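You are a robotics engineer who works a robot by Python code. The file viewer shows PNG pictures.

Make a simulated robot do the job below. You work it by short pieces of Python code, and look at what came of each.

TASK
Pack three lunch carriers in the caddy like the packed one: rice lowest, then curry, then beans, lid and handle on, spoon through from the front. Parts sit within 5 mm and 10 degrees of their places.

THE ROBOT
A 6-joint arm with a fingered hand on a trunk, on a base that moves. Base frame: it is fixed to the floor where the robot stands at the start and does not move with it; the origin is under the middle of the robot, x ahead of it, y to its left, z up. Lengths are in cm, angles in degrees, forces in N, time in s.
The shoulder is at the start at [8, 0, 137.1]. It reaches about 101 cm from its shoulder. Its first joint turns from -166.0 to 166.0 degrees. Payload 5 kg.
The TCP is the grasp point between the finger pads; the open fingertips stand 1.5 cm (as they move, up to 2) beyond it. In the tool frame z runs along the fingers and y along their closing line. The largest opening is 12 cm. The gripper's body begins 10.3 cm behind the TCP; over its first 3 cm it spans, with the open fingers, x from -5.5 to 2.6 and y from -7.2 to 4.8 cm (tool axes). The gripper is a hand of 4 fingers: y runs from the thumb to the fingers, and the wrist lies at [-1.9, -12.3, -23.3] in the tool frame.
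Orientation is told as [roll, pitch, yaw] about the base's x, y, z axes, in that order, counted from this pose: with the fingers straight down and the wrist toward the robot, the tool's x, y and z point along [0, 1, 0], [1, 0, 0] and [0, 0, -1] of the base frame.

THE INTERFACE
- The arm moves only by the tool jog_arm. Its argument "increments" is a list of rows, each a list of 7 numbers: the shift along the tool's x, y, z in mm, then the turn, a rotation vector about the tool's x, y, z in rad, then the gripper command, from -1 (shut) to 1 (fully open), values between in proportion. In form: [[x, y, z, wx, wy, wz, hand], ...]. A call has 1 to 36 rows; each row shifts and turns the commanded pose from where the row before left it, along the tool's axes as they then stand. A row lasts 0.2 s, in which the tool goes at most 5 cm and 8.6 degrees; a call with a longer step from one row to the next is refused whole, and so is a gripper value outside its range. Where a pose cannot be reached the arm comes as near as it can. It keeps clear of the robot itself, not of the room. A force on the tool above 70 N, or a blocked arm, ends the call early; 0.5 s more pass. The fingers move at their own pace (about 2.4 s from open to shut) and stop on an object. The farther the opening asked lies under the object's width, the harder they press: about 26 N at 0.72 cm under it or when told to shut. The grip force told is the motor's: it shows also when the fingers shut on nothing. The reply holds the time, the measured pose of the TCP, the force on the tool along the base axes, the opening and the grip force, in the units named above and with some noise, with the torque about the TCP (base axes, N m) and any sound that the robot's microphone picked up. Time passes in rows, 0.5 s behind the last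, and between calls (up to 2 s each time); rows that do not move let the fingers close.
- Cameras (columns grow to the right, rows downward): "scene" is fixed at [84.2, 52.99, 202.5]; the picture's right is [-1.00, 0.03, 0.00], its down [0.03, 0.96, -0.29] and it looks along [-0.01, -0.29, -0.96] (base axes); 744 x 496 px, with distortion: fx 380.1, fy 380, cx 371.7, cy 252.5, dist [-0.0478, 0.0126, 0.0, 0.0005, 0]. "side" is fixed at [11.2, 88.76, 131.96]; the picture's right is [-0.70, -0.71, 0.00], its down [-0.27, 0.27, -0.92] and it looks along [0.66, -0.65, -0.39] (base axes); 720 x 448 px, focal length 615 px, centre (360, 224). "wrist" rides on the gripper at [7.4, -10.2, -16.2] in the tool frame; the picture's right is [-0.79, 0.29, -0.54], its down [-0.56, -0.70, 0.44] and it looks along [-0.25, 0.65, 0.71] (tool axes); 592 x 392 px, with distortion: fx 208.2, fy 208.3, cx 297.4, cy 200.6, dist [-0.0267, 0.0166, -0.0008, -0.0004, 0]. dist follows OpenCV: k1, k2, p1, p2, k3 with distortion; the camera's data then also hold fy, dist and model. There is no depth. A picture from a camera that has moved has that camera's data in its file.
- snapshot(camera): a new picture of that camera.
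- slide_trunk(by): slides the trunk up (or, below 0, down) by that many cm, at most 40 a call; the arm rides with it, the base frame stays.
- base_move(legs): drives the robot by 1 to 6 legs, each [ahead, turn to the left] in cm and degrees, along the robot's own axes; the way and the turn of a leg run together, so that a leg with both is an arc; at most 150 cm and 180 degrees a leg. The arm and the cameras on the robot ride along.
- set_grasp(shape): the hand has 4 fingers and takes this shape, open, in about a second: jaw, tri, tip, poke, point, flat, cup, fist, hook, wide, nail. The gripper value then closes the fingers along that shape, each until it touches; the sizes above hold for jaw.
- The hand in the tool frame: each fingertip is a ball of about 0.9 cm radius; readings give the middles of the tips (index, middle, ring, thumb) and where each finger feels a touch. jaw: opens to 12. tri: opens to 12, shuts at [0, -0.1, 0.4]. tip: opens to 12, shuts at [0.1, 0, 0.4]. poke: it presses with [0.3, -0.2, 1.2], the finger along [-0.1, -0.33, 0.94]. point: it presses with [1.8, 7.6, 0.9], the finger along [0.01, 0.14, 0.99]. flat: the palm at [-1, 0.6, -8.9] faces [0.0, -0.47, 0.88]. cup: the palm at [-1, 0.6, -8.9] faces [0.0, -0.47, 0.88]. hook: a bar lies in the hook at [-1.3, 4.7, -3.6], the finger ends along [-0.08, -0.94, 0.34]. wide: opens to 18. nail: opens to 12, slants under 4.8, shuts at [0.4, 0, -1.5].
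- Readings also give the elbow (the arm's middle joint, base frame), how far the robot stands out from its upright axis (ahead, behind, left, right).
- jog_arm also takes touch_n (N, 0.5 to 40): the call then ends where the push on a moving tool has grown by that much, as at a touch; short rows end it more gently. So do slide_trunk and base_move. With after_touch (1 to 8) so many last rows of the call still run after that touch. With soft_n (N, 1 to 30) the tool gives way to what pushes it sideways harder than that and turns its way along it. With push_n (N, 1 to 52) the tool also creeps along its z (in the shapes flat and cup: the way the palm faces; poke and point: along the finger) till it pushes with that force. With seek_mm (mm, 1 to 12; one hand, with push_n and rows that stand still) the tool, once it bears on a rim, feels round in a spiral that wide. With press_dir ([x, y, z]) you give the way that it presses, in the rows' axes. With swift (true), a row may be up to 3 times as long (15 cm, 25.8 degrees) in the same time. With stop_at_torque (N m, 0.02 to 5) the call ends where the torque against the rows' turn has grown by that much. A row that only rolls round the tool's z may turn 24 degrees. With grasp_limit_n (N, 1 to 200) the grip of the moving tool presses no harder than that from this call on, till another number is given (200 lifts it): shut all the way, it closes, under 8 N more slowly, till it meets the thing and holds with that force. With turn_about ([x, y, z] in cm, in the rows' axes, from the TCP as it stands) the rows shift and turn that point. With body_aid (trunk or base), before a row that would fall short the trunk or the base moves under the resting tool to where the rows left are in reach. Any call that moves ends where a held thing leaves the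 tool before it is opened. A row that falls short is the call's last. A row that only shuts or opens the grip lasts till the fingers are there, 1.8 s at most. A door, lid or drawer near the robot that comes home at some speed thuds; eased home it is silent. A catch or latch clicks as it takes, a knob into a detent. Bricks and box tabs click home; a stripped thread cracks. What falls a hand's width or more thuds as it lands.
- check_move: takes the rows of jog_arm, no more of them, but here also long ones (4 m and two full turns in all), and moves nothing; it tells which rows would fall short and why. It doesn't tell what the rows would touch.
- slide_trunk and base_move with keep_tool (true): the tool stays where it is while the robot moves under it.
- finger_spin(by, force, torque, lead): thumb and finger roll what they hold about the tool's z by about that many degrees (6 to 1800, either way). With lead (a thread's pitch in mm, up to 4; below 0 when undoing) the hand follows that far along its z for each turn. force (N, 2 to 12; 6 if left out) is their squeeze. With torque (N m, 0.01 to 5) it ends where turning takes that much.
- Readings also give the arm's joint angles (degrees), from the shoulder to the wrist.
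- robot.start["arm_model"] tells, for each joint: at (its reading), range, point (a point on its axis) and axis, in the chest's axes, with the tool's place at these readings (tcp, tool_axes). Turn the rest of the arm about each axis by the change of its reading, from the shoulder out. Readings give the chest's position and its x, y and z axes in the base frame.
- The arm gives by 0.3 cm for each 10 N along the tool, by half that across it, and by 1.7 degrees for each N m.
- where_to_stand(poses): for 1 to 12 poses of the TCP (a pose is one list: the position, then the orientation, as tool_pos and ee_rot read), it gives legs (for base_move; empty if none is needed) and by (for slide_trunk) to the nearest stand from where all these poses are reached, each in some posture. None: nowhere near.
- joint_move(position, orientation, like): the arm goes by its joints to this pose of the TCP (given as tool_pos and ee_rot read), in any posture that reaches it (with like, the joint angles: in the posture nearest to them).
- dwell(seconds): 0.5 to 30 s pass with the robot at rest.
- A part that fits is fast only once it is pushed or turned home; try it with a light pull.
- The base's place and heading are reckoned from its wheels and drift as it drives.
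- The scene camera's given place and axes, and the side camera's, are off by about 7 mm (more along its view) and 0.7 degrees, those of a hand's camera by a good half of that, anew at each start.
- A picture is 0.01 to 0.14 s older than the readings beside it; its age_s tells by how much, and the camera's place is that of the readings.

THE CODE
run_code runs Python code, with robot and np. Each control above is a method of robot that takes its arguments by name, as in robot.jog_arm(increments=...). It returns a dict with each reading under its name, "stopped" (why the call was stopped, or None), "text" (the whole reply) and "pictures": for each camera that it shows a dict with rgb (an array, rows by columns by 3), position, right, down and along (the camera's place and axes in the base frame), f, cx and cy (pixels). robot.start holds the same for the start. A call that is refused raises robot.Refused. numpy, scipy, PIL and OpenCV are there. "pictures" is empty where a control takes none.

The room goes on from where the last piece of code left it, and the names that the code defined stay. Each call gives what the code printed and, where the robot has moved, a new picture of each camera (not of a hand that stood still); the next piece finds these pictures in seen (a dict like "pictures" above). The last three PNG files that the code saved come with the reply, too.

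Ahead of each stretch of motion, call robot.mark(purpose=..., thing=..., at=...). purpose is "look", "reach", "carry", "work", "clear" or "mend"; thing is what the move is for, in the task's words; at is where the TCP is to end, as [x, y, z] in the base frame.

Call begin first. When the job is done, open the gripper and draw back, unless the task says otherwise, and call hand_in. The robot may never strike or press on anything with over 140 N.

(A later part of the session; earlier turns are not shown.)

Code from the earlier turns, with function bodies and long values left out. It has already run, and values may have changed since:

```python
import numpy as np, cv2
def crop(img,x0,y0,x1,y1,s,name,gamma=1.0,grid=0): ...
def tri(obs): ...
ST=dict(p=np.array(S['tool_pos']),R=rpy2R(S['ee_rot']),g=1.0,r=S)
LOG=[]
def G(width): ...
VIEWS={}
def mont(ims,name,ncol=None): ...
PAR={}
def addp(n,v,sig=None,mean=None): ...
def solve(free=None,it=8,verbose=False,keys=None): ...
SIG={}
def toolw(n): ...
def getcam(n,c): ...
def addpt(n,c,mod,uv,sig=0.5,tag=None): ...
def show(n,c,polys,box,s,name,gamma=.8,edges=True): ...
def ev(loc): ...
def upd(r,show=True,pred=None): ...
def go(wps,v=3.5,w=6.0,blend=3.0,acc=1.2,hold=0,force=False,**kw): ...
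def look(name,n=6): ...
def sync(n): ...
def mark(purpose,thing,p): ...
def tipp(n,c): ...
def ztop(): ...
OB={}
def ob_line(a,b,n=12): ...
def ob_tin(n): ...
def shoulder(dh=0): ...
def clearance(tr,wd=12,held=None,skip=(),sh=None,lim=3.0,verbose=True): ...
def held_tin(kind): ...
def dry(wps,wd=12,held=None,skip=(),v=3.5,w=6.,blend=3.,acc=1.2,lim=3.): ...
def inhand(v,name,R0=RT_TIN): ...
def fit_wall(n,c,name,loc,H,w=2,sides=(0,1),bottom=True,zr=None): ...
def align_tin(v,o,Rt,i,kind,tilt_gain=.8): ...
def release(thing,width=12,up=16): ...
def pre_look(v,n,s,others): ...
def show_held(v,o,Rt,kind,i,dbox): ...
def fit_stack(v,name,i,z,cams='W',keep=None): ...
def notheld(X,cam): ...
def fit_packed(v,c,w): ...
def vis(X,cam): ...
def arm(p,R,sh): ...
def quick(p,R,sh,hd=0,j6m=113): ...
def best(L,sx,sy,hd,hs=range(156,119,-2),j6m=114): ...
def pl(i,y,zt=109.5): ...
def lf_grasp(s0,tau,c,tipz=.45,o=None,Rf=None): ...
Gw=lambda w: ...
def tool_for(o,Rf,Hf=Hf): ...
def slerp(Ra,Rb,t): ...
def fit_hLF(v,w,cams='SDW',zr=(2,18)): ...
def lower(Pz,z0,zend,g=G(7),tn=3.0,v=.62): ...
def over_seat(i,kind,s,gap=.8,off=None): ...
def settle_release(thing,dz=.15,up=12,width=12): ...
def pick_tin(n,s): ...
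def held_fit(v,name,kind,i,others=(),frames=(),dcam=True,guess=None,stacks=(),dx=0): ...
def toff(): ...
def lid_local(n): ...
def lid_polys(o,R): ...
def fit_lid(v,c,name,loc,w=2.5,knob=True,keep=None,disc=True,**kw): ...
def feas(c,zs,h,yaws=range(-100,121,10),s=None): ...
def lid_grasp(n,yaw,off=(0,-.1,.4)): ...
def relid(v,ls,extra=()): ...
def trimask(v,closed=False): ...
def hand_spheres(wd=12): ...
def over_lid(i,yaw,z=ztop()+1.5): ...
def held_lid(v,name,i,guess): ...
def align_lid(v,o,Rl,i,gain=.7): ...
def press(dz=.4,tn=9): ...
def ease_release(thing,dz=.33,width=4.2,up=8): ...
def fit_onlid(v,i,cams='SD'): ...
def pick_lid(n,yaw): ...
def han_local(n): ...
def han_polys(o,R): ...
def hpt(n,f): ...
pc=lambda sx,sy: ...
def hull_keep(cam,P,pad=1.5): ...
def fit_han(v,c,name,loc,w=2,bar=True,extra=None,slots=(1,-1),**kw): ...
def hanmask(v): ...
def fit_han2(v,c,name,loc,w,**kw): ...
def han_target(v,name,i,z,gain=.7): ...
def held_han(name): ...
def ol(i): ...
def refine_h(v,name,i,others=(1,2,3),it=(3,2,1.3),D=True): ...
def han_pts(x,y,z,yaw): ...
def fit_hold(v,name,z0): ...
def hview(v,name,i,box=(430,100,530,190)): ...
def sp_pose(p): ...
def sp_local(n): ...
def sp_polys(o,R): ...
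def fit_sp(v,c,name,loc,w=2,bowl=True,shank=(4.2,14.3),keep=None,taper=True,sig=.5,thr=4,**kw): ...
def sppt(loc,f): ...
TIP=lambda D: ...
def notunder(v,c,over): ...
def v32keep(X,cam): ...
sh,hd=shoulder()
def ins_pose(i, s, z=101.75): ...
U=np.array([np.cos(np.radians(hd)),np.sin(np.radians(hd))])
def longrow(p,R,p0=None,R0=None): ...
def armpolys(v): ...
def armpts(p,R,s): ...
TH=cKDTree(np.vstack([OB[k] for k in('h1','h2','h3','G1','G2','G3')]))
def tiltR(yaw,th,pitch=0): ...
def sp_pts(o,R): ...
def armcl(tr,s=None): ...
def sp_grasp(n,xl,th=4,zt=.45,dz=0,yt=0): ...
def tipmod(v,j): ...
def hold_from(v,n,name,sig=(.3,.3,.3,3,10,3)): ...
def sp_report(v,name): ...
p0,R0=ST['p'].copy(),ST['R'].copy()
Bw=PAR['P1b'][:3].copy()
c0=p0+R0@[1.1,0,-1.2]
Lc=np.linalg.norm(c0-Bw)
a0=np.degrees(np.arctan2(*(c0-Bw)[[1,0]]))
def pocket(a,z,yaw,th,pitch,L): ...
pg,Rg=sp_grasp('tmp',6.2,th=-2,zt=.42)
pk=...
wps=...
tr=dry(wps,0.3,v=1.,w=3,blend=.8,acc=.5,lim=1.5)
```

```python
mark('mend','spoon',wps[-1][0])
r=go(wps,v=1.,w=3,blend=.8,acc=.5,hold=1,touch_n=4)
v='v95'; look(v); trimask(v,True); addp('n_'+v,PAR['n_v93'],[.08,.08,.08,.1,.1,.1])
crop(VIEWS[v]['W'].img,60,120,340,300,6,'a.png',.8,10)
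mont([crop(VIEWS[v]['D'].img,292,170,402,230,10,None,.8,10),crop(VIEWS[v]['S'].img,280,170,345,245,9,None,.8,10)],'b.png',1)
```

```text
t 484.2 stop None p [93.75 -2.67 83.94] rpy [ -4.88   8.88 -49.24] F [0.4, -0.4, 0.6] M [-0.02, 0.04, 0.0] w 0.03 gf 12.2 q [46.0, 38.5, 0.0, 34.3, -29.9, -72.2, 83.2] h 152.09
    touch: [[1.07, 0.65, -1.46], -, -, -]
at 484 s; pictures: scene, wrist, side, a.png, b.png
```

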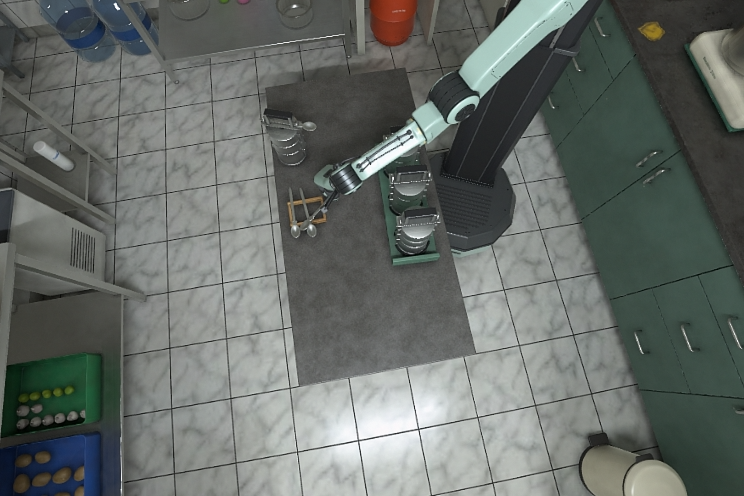

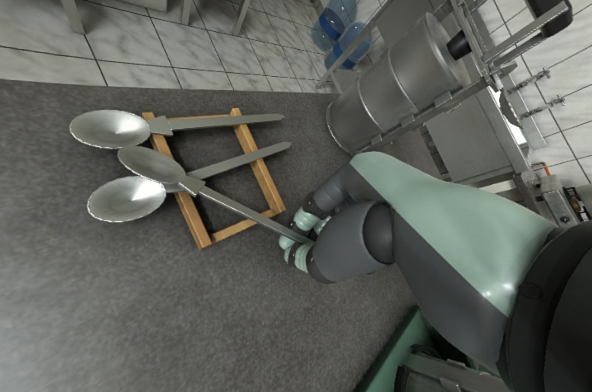

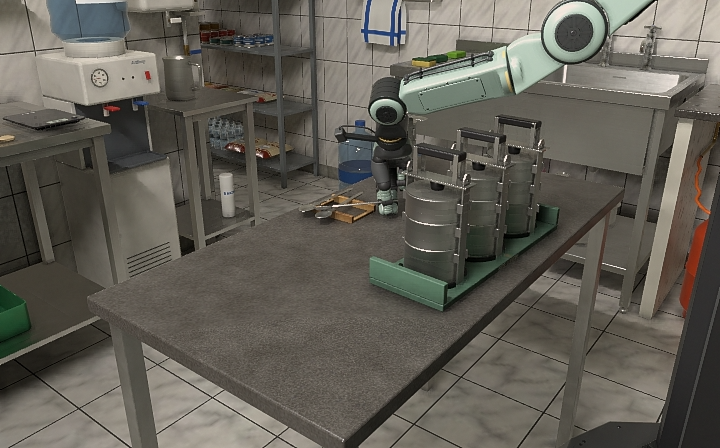

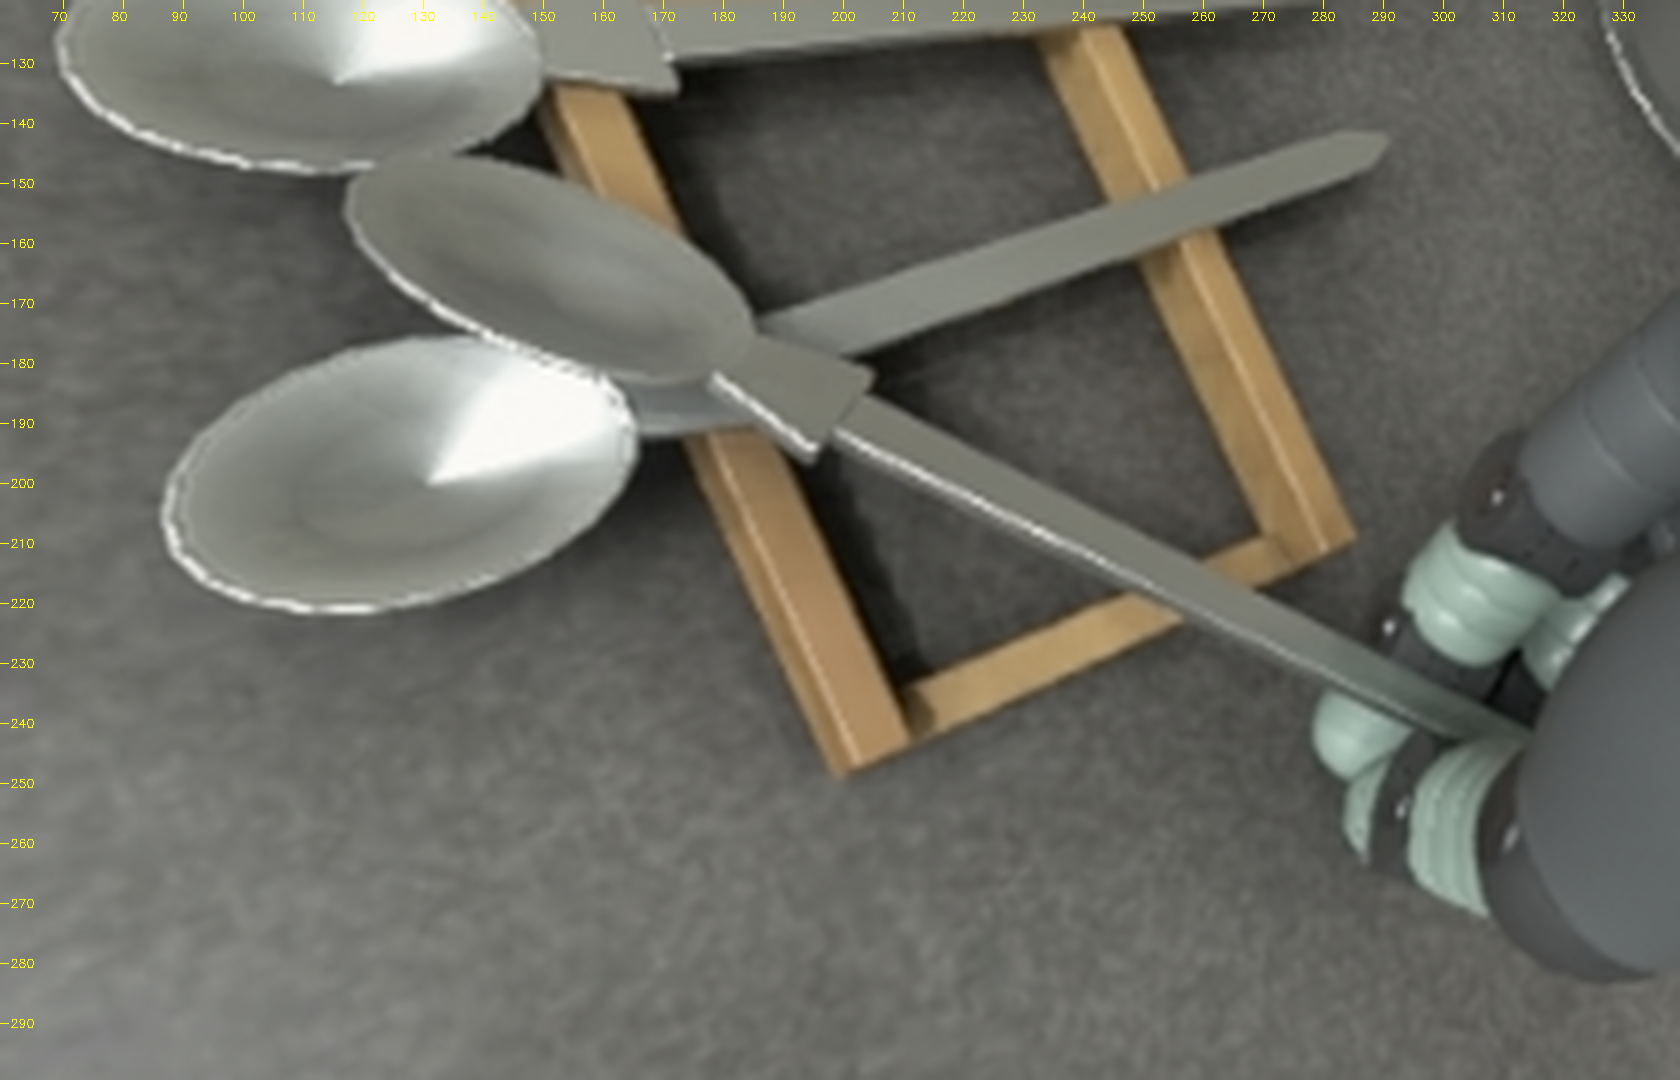

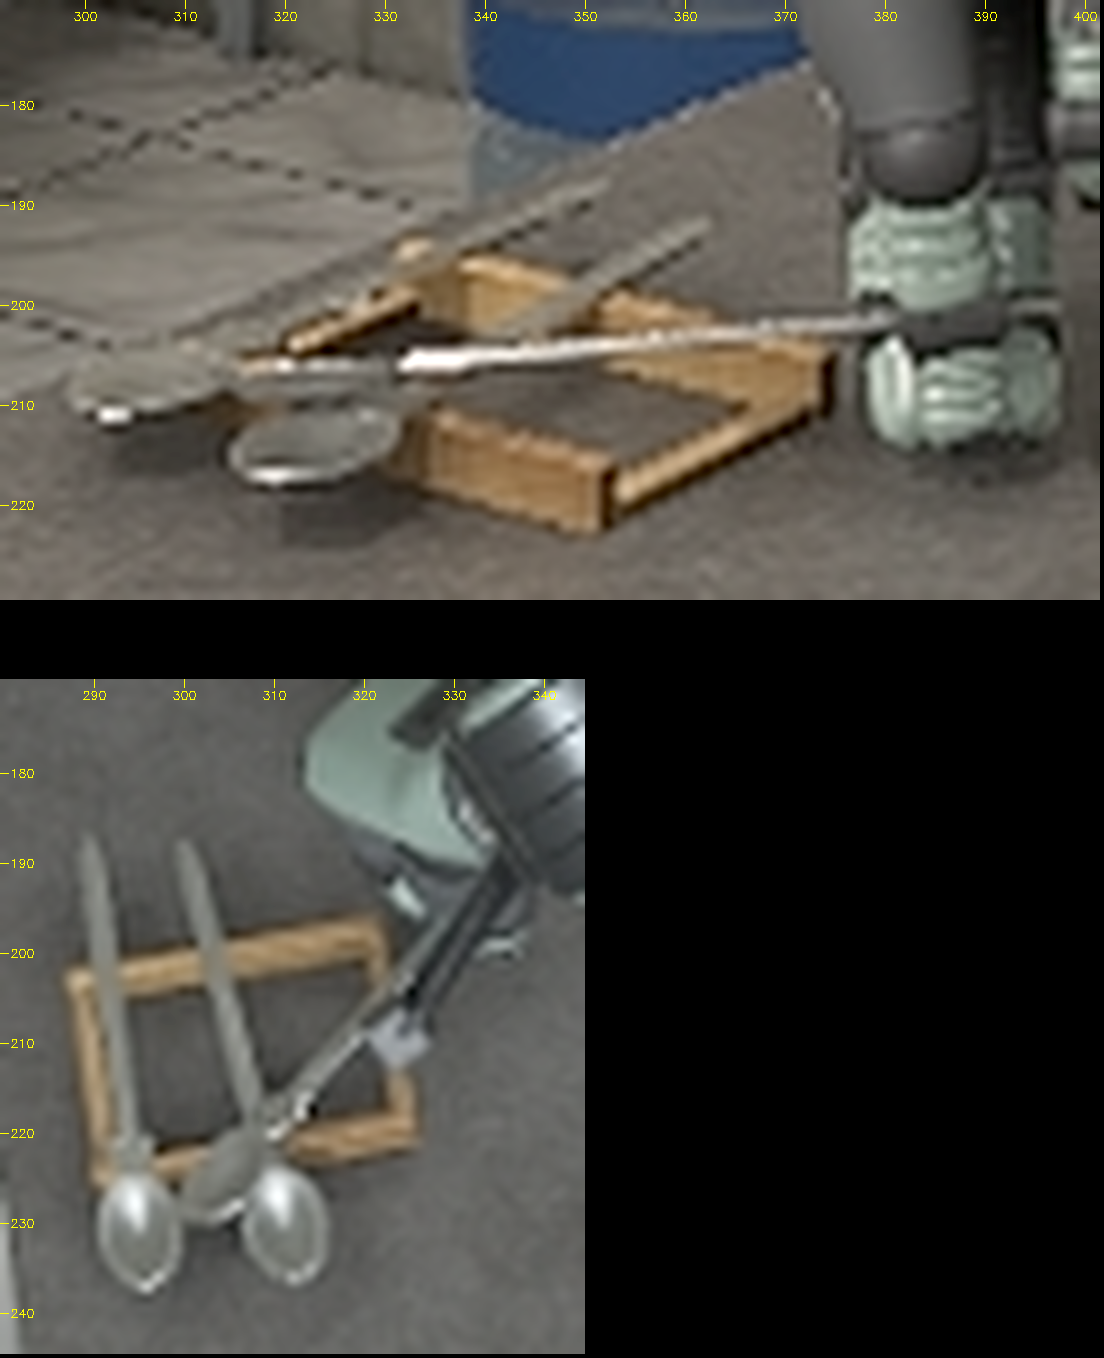

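```python
v='v95'; cW=getcam(v,'W'); cS=getcam(v,'S'); cD=getcam(v,'D')
def init_sp(name,Bo,To,T=None,sig=(1,1,1,15,5,10)):
    B,e=tri(Bo); 
    if T is None: T,e2=tri(To)
    d=T-B; addp(name,[*(B-[0,0,.1]),0,-np.degrees(np.arcsin(d[2]/np.linalg.norm(d))),np.degrees(np.arctan2(d[1],d[0]))],list(sig)); print(name,B,e,T)
A=np.array
p,R=toolw(v)
init_sp('Q1',[(cW,A([151.5,164])),(cS,A([304.3,225.3]))],None,T=p+R@[1.07,.2,-1.4])
init_sp('Q2',[(cW,A([127,198.5])),(cS,A([311.3,230.3])),(cD,A([323,213.5]))],[(cW,A([290.7,142.7])),(cS,A([300,187.3])),(cD,A([362.5,192]))])
init_sp('Q3',[(cW,A([110.5,129])),(cS,A([295,231]))],[(cW,A([285,117])),(cS,A([289.3,186.7])),(cD,A([352.5,188]))])
loc=sp_local('Q1')
addpt(v,'W',sppt(loc,lambda D:[D[3],D[4],D[7]]),(205.2,181.3),.6,tag='P1sa'); addpt(v,'W',sppt(loc,lambda D:[D[3],-D[4],0]),(195,196),.6,tag='P1sb'); addpt(v,'D',sppt(loc,TIP),(398,200.3),1,tag='tip')
addpt(v,'W',sppt(sp_local('Q2'),TIP),(290.7,142.7),.6,tag='t2'); addpt(v,'S',sppt(sp_local('Q2'),TIP),(300,187.3),.7,tag='t2');addpt(v,'D',sppt(sp_local('Q2'),TIP),(362.5,192),.7,tag='t2')
addpt(v,'S',sppt(sp_local('Q3'),TIP),(289.3,186.7),.7,tag='t3');addpt(v,'D',sppt(sp_local('Q3'),TIP),(352.5,188),.7,tag='t3')
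PAR['Q1'][3]=-15; solve(['Q1'],it=4)
ovq={'Q1':[],'Q2':['Q1'],'Q3':['Q1']}
for w in (4,3,2,1.2):
    for n in ovq:
        fit_sp(v,'W',n,sp_local(n),w,shank=(4.2,11 if n=='Q1' else 14.5),taper=n!='Q1',sig=.4,keep=notunder(v,'W',ovq[n])); fit_sp(v,'S',n,sp_local(n),1.2,shank=(4.5,8 if n=='Q1' else 14),sig=.7,keep=notunder(v,'S',ovq[n]))
    solve(list(ovq)+['n_'+v],it=3)
for n in list(ovq)+['n_'+v]: print(n,PAR[n],SIG[n])
P=sum([sp_polys(*ev(sp_local(n))) for n in ovq],[])
show(v,'W',P,np.array([60,100,340,270]),6,'a.png')
mont([show(v,'D',P,np.array([292,180,402,230]),10,None),show(v,'S',P,np.array([280,180,345,245]),9,None)],'b.png',1)
```

```text
Q1 [103.88   7.56  84.02] [array([-0. ,  0.1]), array([-0.2, -0.2])] [95.16 -1.98 85.31]
Q2 [101.51   9.43  83.87] [array([0., 0.]), array([-0. , -0.1]), array([-0.,  0.])] [105.66  -6.62  83.63]
Q3 [106.87   9.46  83.82] [array([ 0., -0.]), array([0., 0.])] [109.18  -7.05  83.63]
Q1 [ 103.57    7.59   84.31  -22.33   -4.04 -131.12] [0.05 0.05 0.1  0.66 0.71 0.32]
Q2 [101.52   9.36  83.69  -0.6   -0.19 -75.66] [0.04 0.05 0.13 1.83 0.46 0.17]
Q3 [106.83   9.38  83.71   0.15   0.15 -81.71] [0.06 0.05 0.12 0.98 0.43 0.27]
n_v95 [ 0.21  0.32  0.03  0.02 -0.01  0.04] [0.03 0.05 0.07 0.1  0.1  0.09]
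at 484 s; pictures: a.png, b.png
```

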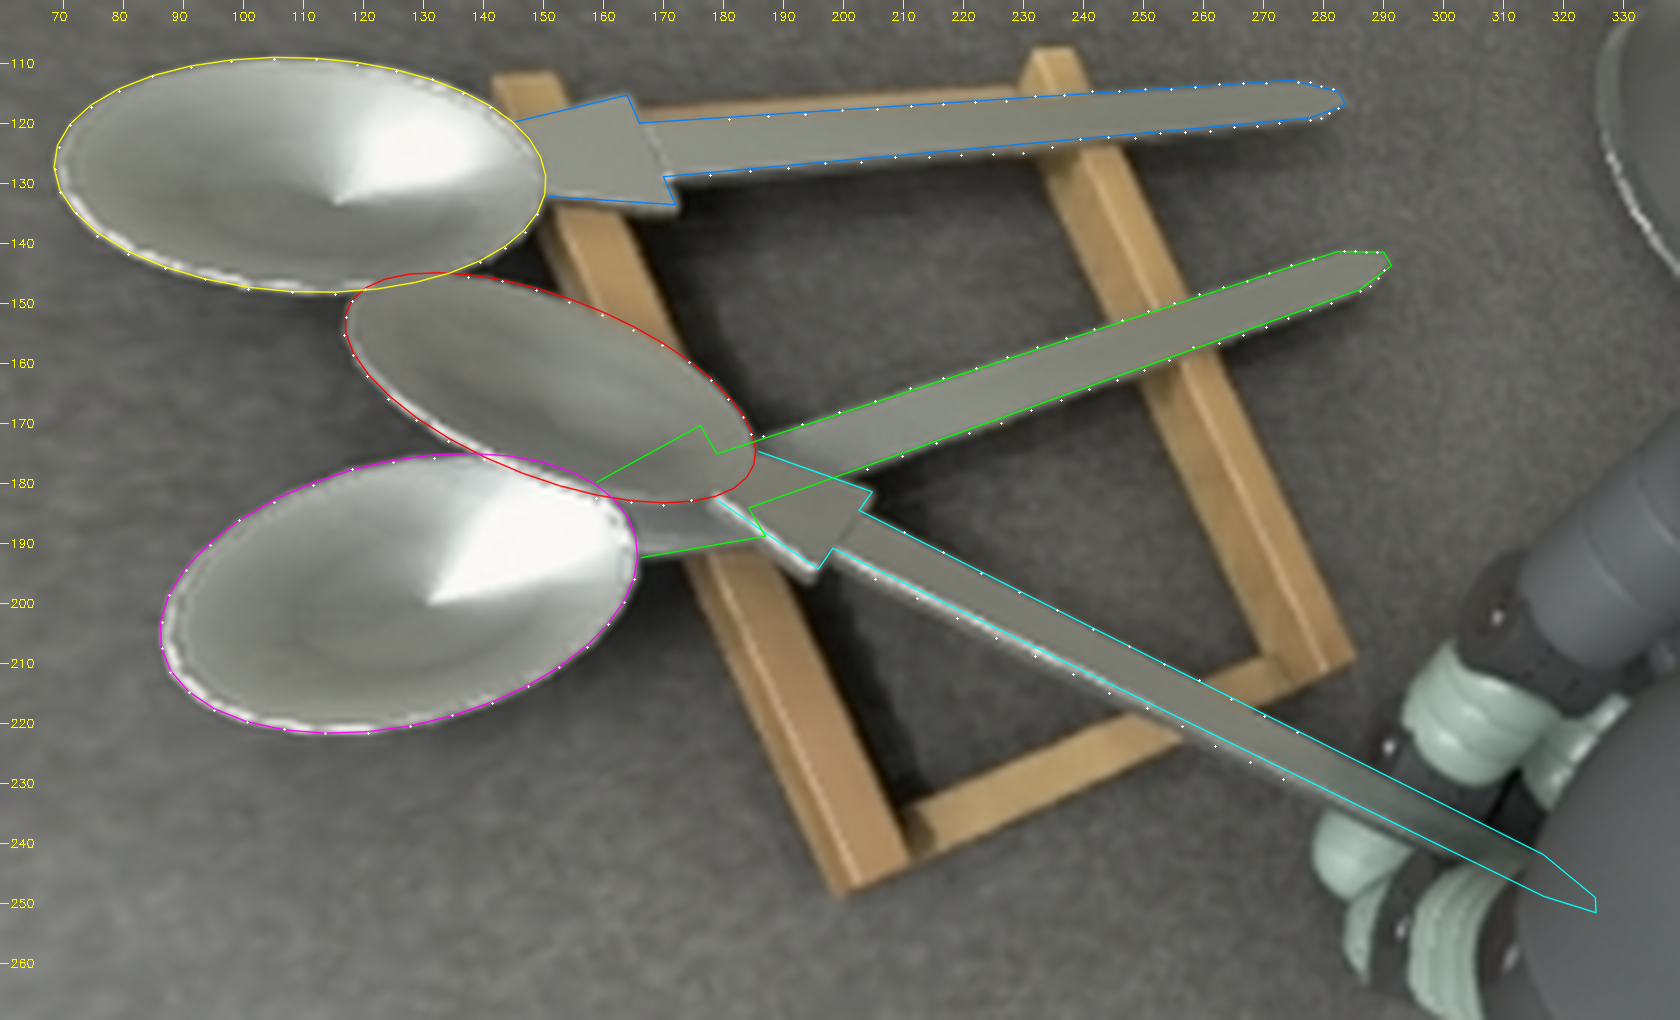

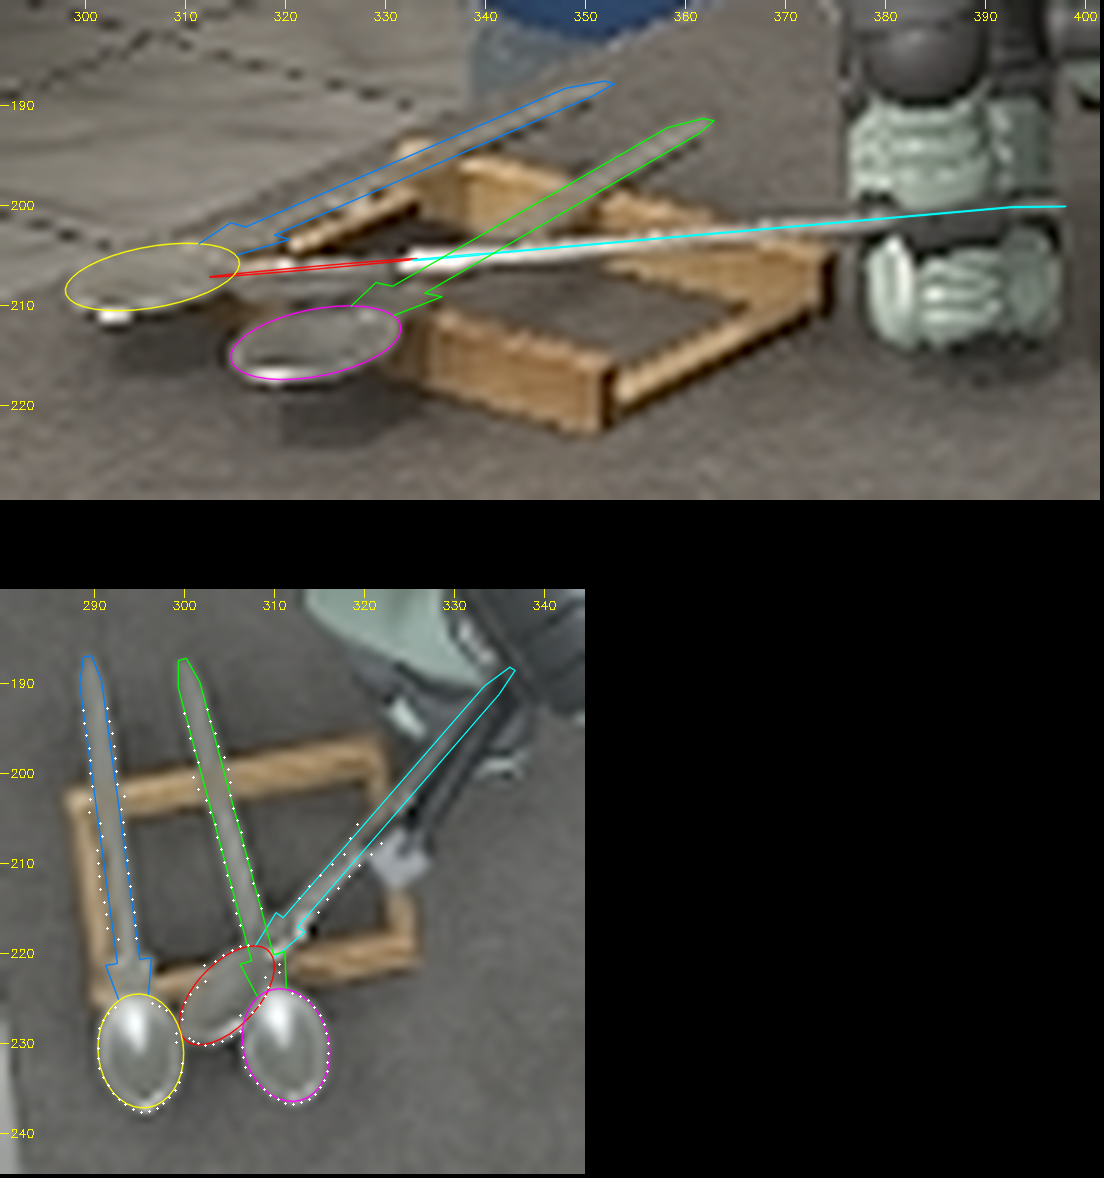

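```python
L=[]
for n,V in VIEWS.items():
    r=V['r']
    try:
        p,R=toolw(n); 
    except Exception: continue
    cD=getcam(n,'D'); d=(p-cD.C)/np.linalg.norm(p-cD.C)
    L.append((n,r.get('shape'),r['gripper_width'],round(abs(d@R[:,0]),2),p.round().astype(int).tolist()))
print([l for l in L if l[3]>.72])
```

```text
[('v0', 'jaw', 11.96, np.float64(0.91), [54, -26, 104]), ('v1', 'jaw', 11.98, np.float64(0.88), [68, -26, 113]), ('v2', 'jaw', 11.98, np.float64(0.78), [89, -12, 108]), ('v3', 'jaw', 11.98, np.float64(0.84), [90, -12, 104]), ('v4', 'jaw', 11.06, np.float64(0.84), [90, -13, 100]), ('v5', 'jaw', 11.09, np.float64(0.92), [71, -13, 105]), ('v6', 'jaw', 11.01, np.float64(0.92), [71, -13, 102]), ('v7', 'jaw', 11.88, np.float64(0.82), [90, 2, 104]), ('v8', 'jaw', 10.88, np.float64(0.9), [69, 0, 105]), ('v9', 'jaw', 10.7, np.float64(0.9), [70, 0, 102]), ('v10', 'jaw', 11.94, np.float64(0.81), [88, 14, 104]), ('v11', 'jaw', 11.12, np.float64(0.87), [68, 14, 105]), ('v12', 'jaw', 11.12, np.float64(0.87), [68, 14, 102]), ('v13', 'jaw', 11.1, np.float64(0.89), [68, 14, 112]), ('v14', 'jaw', 10.79, np.float64(0.8), [96, 15, 112]), ('v15', 'jaw', 11.1, np.float64(0.8), [96, 15, 112]), ('v16', 'jaw', 11.1, np.float64(0.8), [96, 15, 112]), ('v37', 'jaw', 11.36, np.float64(0.9), [99, 51, 92]), ('v38', 'jaw', 8.98, np.float64(0.86), [93, 31, 95]), ('v45', 'jaw', 11.89, np.float64(0.83), [73, 32, 90]), ('v57', 'jaw', 9.47, np.float64(0.73), [110, -44, 103]), ('v60', 'tri', 11.42, np.float64(0.77), [97, -47, 95]), ('v61', 'tri', 4.33, np.float64(0.77), [96, -46, 87]), ('v62', 'tri', 4.68, np.float64(0.76), [96, -46, 84]), ('v63', 'tri', 1.82, np.float64(0.76), [96, -47, 84]), ('v64', 'tri', 1.74, np.float64(0.88), [69, 13, 106]), ('v65', 'tri', 1.81, np.float64(0.87), [69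, 13, 100]), ('v66', 'tri', 1.76, np.float64(0.87), [69, 13, 100]), ('v69', 'tri', 1.48, np.float64(0.89), [70, 0, 106]), ('v70', 'tri', 1.48, np.float64(0.88), [70, 0, 101]), ('v71', 'tri', 1.41, np.float64(0.88), [70, 0, 100]), ('v74', 'tri', 1.56, np.float64(0.91), [71, -14, 106]), ('v75', 'tri', 1.64, np.float64(0.91), [71, -14, 100]), ('v76', 'tri', 4.38, np.float64(0.91), [71, -14, 101]), ('v77', 'tri', 4.38, np.float64(0.91), [71, -14, 101]), ('v78', 'tri', 11.43, np.float64(0.86), [70, -32, 90]), ('v79', 'tri', 8.55, np.float64(0.85), [70, -32, 87]), ('v80', 'tri', 8.57, np.float64(0.89), [71, -14, 109]), ('v81', 'tri', 8.53, np.float64(0.88), [71, -14, 105]), ('v82', 'tri', 11.26, np.float64(0.89), [73, -40, 87]), ('v83', 'tri', 8.31, np.float64(0.89), [73, -40, 87]), ('v84', 'tri', 8.31, np.float64(0.84), [70, 0, 108]), ('v85', 'tri', 8.28, np.float64(0.83), [70, 0, 105]), ('v86', 'tri', 11.82, np.float64(0.83), [103, -33, 90]), ('v87a', 'tri', 11.82, np.float64(0.83), [103, -33, 87]), ('v87', 'tri', 8.33, np.float64(0.83), [103, -33, 87]), ('v88', 'tri', 8.32, np.float64(0.81), [69, 14, 108]), ('v89', 'tri', 8.42, np.float64(0.81), [69, 14, 108]), ('v90', 'tri', 8.37, np.float64(0.81), [69, 13, 105]), ('v91', 'tri', 11.45, np.float64(0.81), [69, 13, 105])]
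at 484 s; pictures: none, as the robot has not moved
```

```python
ims=[]
for n in ('v74','v69','v5','v80'):
    p,R=toolw(n); u=getcam(n,'D').proj(p[None])[0].round().astype(int); box=np.array([u[0]-45,max(0,u[1]-50),u[0]+45,max(0,u[1]-50)+66])
    ims.append(show(n,'D',tipp(n,'D'),box,10,None,edges=False))
mont(ims,'a.png',2)
print([(n,V['r']['gripper_width']) for n,V in VIEWS.items() if V['r'].get('shape')=='jaw' and V['r']['gripper_width']<8])
for n in ('hL1','hL2','hL3','hF1','hF2','hR1'): print(n,PAR[n])
for t in LOG:
    if 'shape: tri' in t and 'touch:' in t: 
        d={l.split(':')[0]:l.split(':',1)[1] for l in t.split('\n') if ':' in l}; print(d['time'],d['gripper_width'],d['gripper_force'],d['fingertips'],d['touch'])
```

```text
[]
hL1 [-0.07  0.23  1.72 -0.1  -1.23 -0.  ]
hL2 [ 0.03  0.09  1.65  1.27 -1.83 -0.  ]
hL3 [ 0.02  0.22  1.77  0.8  -2.12 -0.  ]
hF1 [ 71.22 -13.75  85.72  -0.85  -0.67   4.88]
hF2 [69.55 -0.26 85.79 -1.18  0.51  4.6 ]
hR1 [-1.68  0.02 -0.75  0.33  1.85  1.05]
 360.3  4.68  0.1  [[1.1, 3.22, 0.5], [-1.12, 3.24, 0.44], [-3.28, -0.77, -6.59], [-0.06, -3.35, 0.29]]  [-, -, -, [0.46, -3.71, 1.45]]
 362.6  1.82  10.0  [[1.06, 1.74, 0.52], [-1.25, 1.64, 0.35], [-3.28, -0.73, -7.49], [-0.08, -1.93, 0.23]]  [[0.8, 1.21, 0.38], [-0.76, 1.01, 0.27], -, [0.04, -1.18, 0.22]]
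 368.3  1.74  13.7  [[1.05, 1.62, 0.47], [-1.25, 1.64, 0.35], [-3.39, -0.58, -7.82], [0.02, -1.8, 0.36]]  [[0.81, 1.17, 0.45], [-0.83, 1.02, 0.41], -, [0.03, -1.05, 0.33]]
 371.6  1.81  11.3  [[1.06, 1.69, 0.37], [-1.13, 1.56, 0.41], [-3.39, -0.58, -7.82], [0.02, -1.8, 0.36]]  [[0.8, 1.08, 0.2], [-0.66, 1.15, 0.28], -, [0.05, -1.41, 0.52]]
 372.6  1.76  14.1  [[1.05, 1.68, 0.6], [-1.21, 1.58, 0.41], [-3.39, -0.58, -7.82], [0.02, -1.8, 0.36]]  [[0.8, 1.18, 0.41], [-0.78, 1.13, 0.25], -, [0.17, -1.64, 0.82]]
 383.2  1.53  10.3  [[1.21, 1.58, 0.51], [-1.14, 1.39, 0.37], [-3.34, -0.65, -7.57], [-0.13, -2.01, 0.26]]  [[0.78, 1.09, 0.32], [-0.55, 0.97, 0.15], -, [0.04, -1.15, 0.27]]
 388.4  1.48  13.9  [[1.21, 1.58, 0.51], [-1.14, 1.39, 0.37], [-3.4, -0.44, -7.78], [0.04, -1.83, 0.36]]  [[0.8, 1.23, 0.35], [-0.66, 1.11, 0.21], -, [0.03, -1.08, 0.21]]
 391.6  1.48  11.3  [[1.17, 1.7, 0.52], [-1.14, 1.39, 0.37], [-3.4, -0.44, -7.78], [0.06, -1.88, 0.33]]  [[0.77, 1.14, 0.43], [-0.65, 1.08, 0.31], -, [0.11, -1.22, 0.34]]
 393.9  1.41  14.3  [[1.21, 1.63, 0.55], [-1.13, 1.41, 0.47], [-3.4, -0.44, -7.78], [0.06, -1.88, 0.33]]  [[0.79, 1.23, 0.52], [-0.64, 0.96, 0.43], -, [0.06, -1.15, 0.12]]
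 395.8  4.61  0.1  [[1.16, 3.05, 0.48], [-1.11, 3.11, 0.53], [-3.32, -0.82, -6.59], [0.0, -3.32, 0.31]]  [-, -, -, [0.43, -3.74, 1.53]]
 402.0  4.43  0.1  [[1.16, 3.05, 0.48], [-1.11, 3.11, 0.53], [-3.32, -0.82, -6.59], [-0.04, -3.2, 0.35]]  [-, -, -, [0.39, -3.68, 1.5]]
 404.1  1.67  14.2  [[1.19, 1.79, 0.53], [-1.15, 1.55, 0.33], [-3.29, -0.75, -7.49], [0.05, -1.73, 0.31]]  [[0.79, 1.25, 0.37], [-0.72, 1.01, 0.35], -, [0.23, -1.15, 0.37]]
 408.5  1.56  13.5  [[1.19, 1.71, 0.5], [-1.1, 1.51, 0.46], [-3.33, -0.55, -7.78], [0.05, -1.73, 0.31]]  [[0.85, 1.34, 0.51], [-0.59, 1.08, 0.34], -, [0.2, -1.18, 0.28]]
 411.5  1.64  14.4  [[1.13, 1.69, 0.5], [-1.19, 1.35, 0.4], [-3.33, -0.55, -7.78], [0.05, -1.73, 0.31]]  [[0.75, 1.34, 0.47], [-0.69, 1.04, 0.27], -, [0.17, -1.19, 0.34]]
 412.8  1.64  13.5  [[1.13, 1.69, 0.5], [-1.05, 1.5, 0.4], [-3.33, -0.55, -7.78], [0.05, -1.73, 0.31]]  [[0.62, 1.31, 0.47], [-0.79, 1.08, 0.49], -, [0.21, -1.57, 0.67]]
 420.7  10.17  0.1  [[1.0, 5.52, 0.57], [-1.11, 5.78, 0.5], [-3.26, -0.79, -6.89], [0.0, -5.11, 0.49]]  [-, -, -, [-0.03, -4.15, 0.5]]
 422.7  8.55  13.4  [[1.1, 4.97, 0.52], [-1.06, 5.07, 0.38], [-3.25, -0.55, -7.74], [0.02, -5.13, 0.34]]  [[1.09, 4.38, 0.51], [-1.1, 4.33, 0.46], -, [-0.03, -4.35, 0.4]]
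 426.0  8.57  13.6  [[1.1, 4.97, 0.52], [-1.06, 5.07, 0.38], [-3.3, -0.51, -7.68], [0.02, -5.13, 0.34]]  [[1.06, 4.37, 0.51], [-1.11, 4.36, 0.37], -, [0.04, -4.43, 0.4]]
 428.3  8.53  13.1  [[1.1, 4.97, 0.52], [-1.08, 5.0, 0.4], [-3.3, -0.51, -7.68], [0.01, -5.08, 0.41]]  [[1.11, 4.34, 0.5], [-1.15, 4.45, 0.47], -, [-0.01, -4.47, 0.4]]
 444.8  8.31  13.0  [[1.16, 5.34, 0.47], [-1.04, 5.28, 0.54], [-3.32, -0.69, -7.47], [0.0, -4.83, 0.35]]  [[1.11, 4.61, 0.53], [-1.11, 4.64, 0.48], -, [0.03, -4.17, 0.45]]
 449.4  8.31  13.4  [[1.12, 5.23, 0.5], [-1.04, 5.28, 0.54], [-3.3, -0.45, -7.86], [0.0, -4.83, 0.35]]  [[1.11, 4.56, 0.5], [-1.12, 4.63, 0.51], -, [-0.05, -4.17, 0.38]]
 451.7  8.28  13.1  [[1.12, 5.23, 0.5], [-1.11, 5.24, 0.54], [-3.3, -0.45, -7.86], [-0.02, -4.95, 0.32]]  [[1.09, 4.63, 0.53], [-1.12, 4.52, 0.49], -, [0.13, -4.25, 0.32]]
 461.4  8.33  12.8  [[1.1, 4.98, 0.47], [-1.08, 5.03, 0.36], [-3.28, -0.83, -7.24], [0.02, -5.17, 0.42]]  [[1.12, 4.36, 0.54], [-1.1, 4.35, 0.44], -, [-0.01, -4.45, 0.46]]
 467.1  8.32  12.9  [[1.1, 4.98, 0.47], [-1.08, 5.03, 0.36], [-3.33, -0.54, -7.66], [0.14, -5.25, 0.34]]  [[1.11, 4.43, 0.45], [-1.07, 4.33, 0.34], -, [0.17, -4.5, 0.44]]
 468.0  8.42  13.2  [[1.1, 4.98, 0.47], [-1.09, 4.95, 0.45], [-3.33, -0.54, -7.66], [-0.12, -5.19, 0.44]]  [[1.15, 4.28, 0.51], [-1.1, 4.43, 0.54], -, [-0.13, -4.43, 0.36]]
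 470.0  8.37  13.3  [[1.2, 5.09, 0.43], [-1.19, 4.95, 0.51], [-3.33, -0.54, -7.66], [-0.04, -5.31, 0.44]]  [[1.18, 4.29, 0.45], [-1.21, 4.25, 0.47], -, [-0.04, -4.46, 0.44]]
 479.3  0.37  12.2  [[1.09, 1.01, 0.52], [-1.24, 1.24, 0.51], [-3.24, -0.8, -7.18], [0.07, -1.17, 0.25]]  [[1.11, 0.46, 0.35], [-1.23, 0.42, 0.41], -, [0.06, -0.39, 0.3]]
 481.1  0.03  10.6  [[1.14, 0.57, 0.39], [-1.12, 0.47, 0.41], [-3.32, -0.72, -6.93], [-0.01, -0.53, 0.28]]  [[1.08, 0.64, -1.15], -, -, -]
 484.2  0.03  12.2  [[1.14, 0.57, 0.39], [-1.14, 0.49, 0.38], [-3.33, -0.55, -7.74], [-0.01, -0.43, 0.28]]  [[1.07, 0.65, -1.46], -, -, -]
at 484 s; pictures: a.png
```

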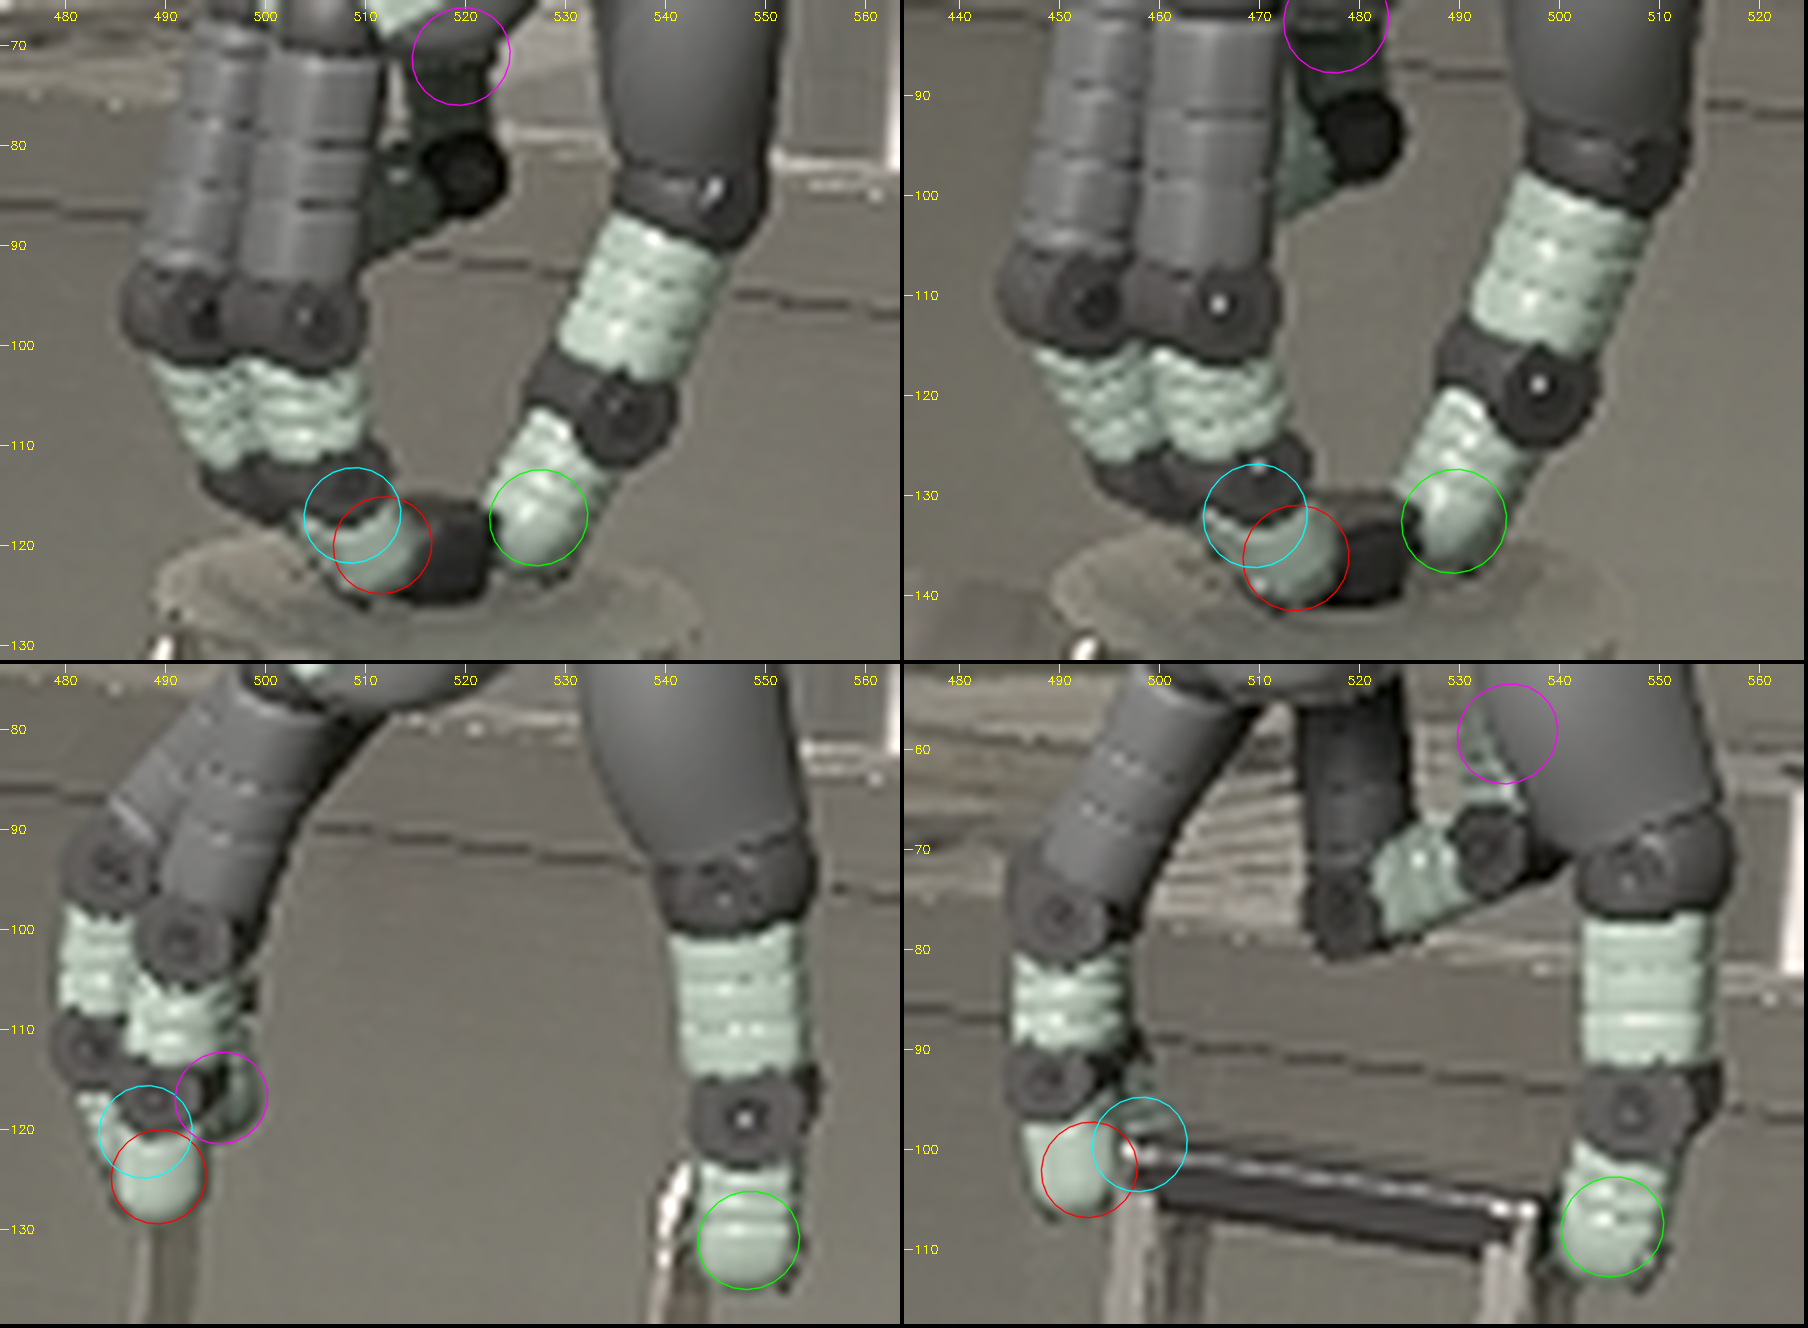

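```python
sync('v95'); g=G(2.2); gs=np.linspace(-1,g,7)[1:]; d=ST['R'].T@(np.r_[ST['R'][:2,1]*.45,-.1])*10/6
r=robot.jog_arm(increments=[[*map(float,d),0,0,0,float(x)] for x in gs]+[[0,0,0,0,0,0,g]]*2); ST['g']=g; upd(r); print(r['fingertips'])
v='v96'; look(v); trimask(v,True); addp('n_'+v,PAR['n_v95'],[.08,.08,.08,.1,.1,.1])
P=sum([sp_polys(*ev(sp_local(n))) for n in ('Q2','Q3')],[])
show(v,'W',P,np.array([60,100,340,290]),6,'a.png')
mont([show(v,'D',P,np.array([292,180,402,230]),10,None),show(v,'S',P,np.array([280,180,345,245]),9,None)],'b.png',1)
```

```text
t 487.1 stop None p [94.03 -3.13 83.96] rpy [ -4.85   8.75 -49.2 ] F [-1.3, 1.2, 1.4] M [0.0, -0.03, -0.02] w 2.04 gf 0.0 q [46.5, 38.7, 0.0, 33.8, -30.0, -71.6, 82.9] h 152.09
    mean force: [-0.36, -0.1, 0.99] | touch: [[1.74, 1.95, 1.46], -, -, -]
[[1.22, 1.98, 0.5], [-1.19, 2.02, 0.36], [-3.31, -0.88, -6.58], [-0.04, -2.12, 0.41]]
at 487 s; pictures: scene, wrist, side, a.png, b.png
```

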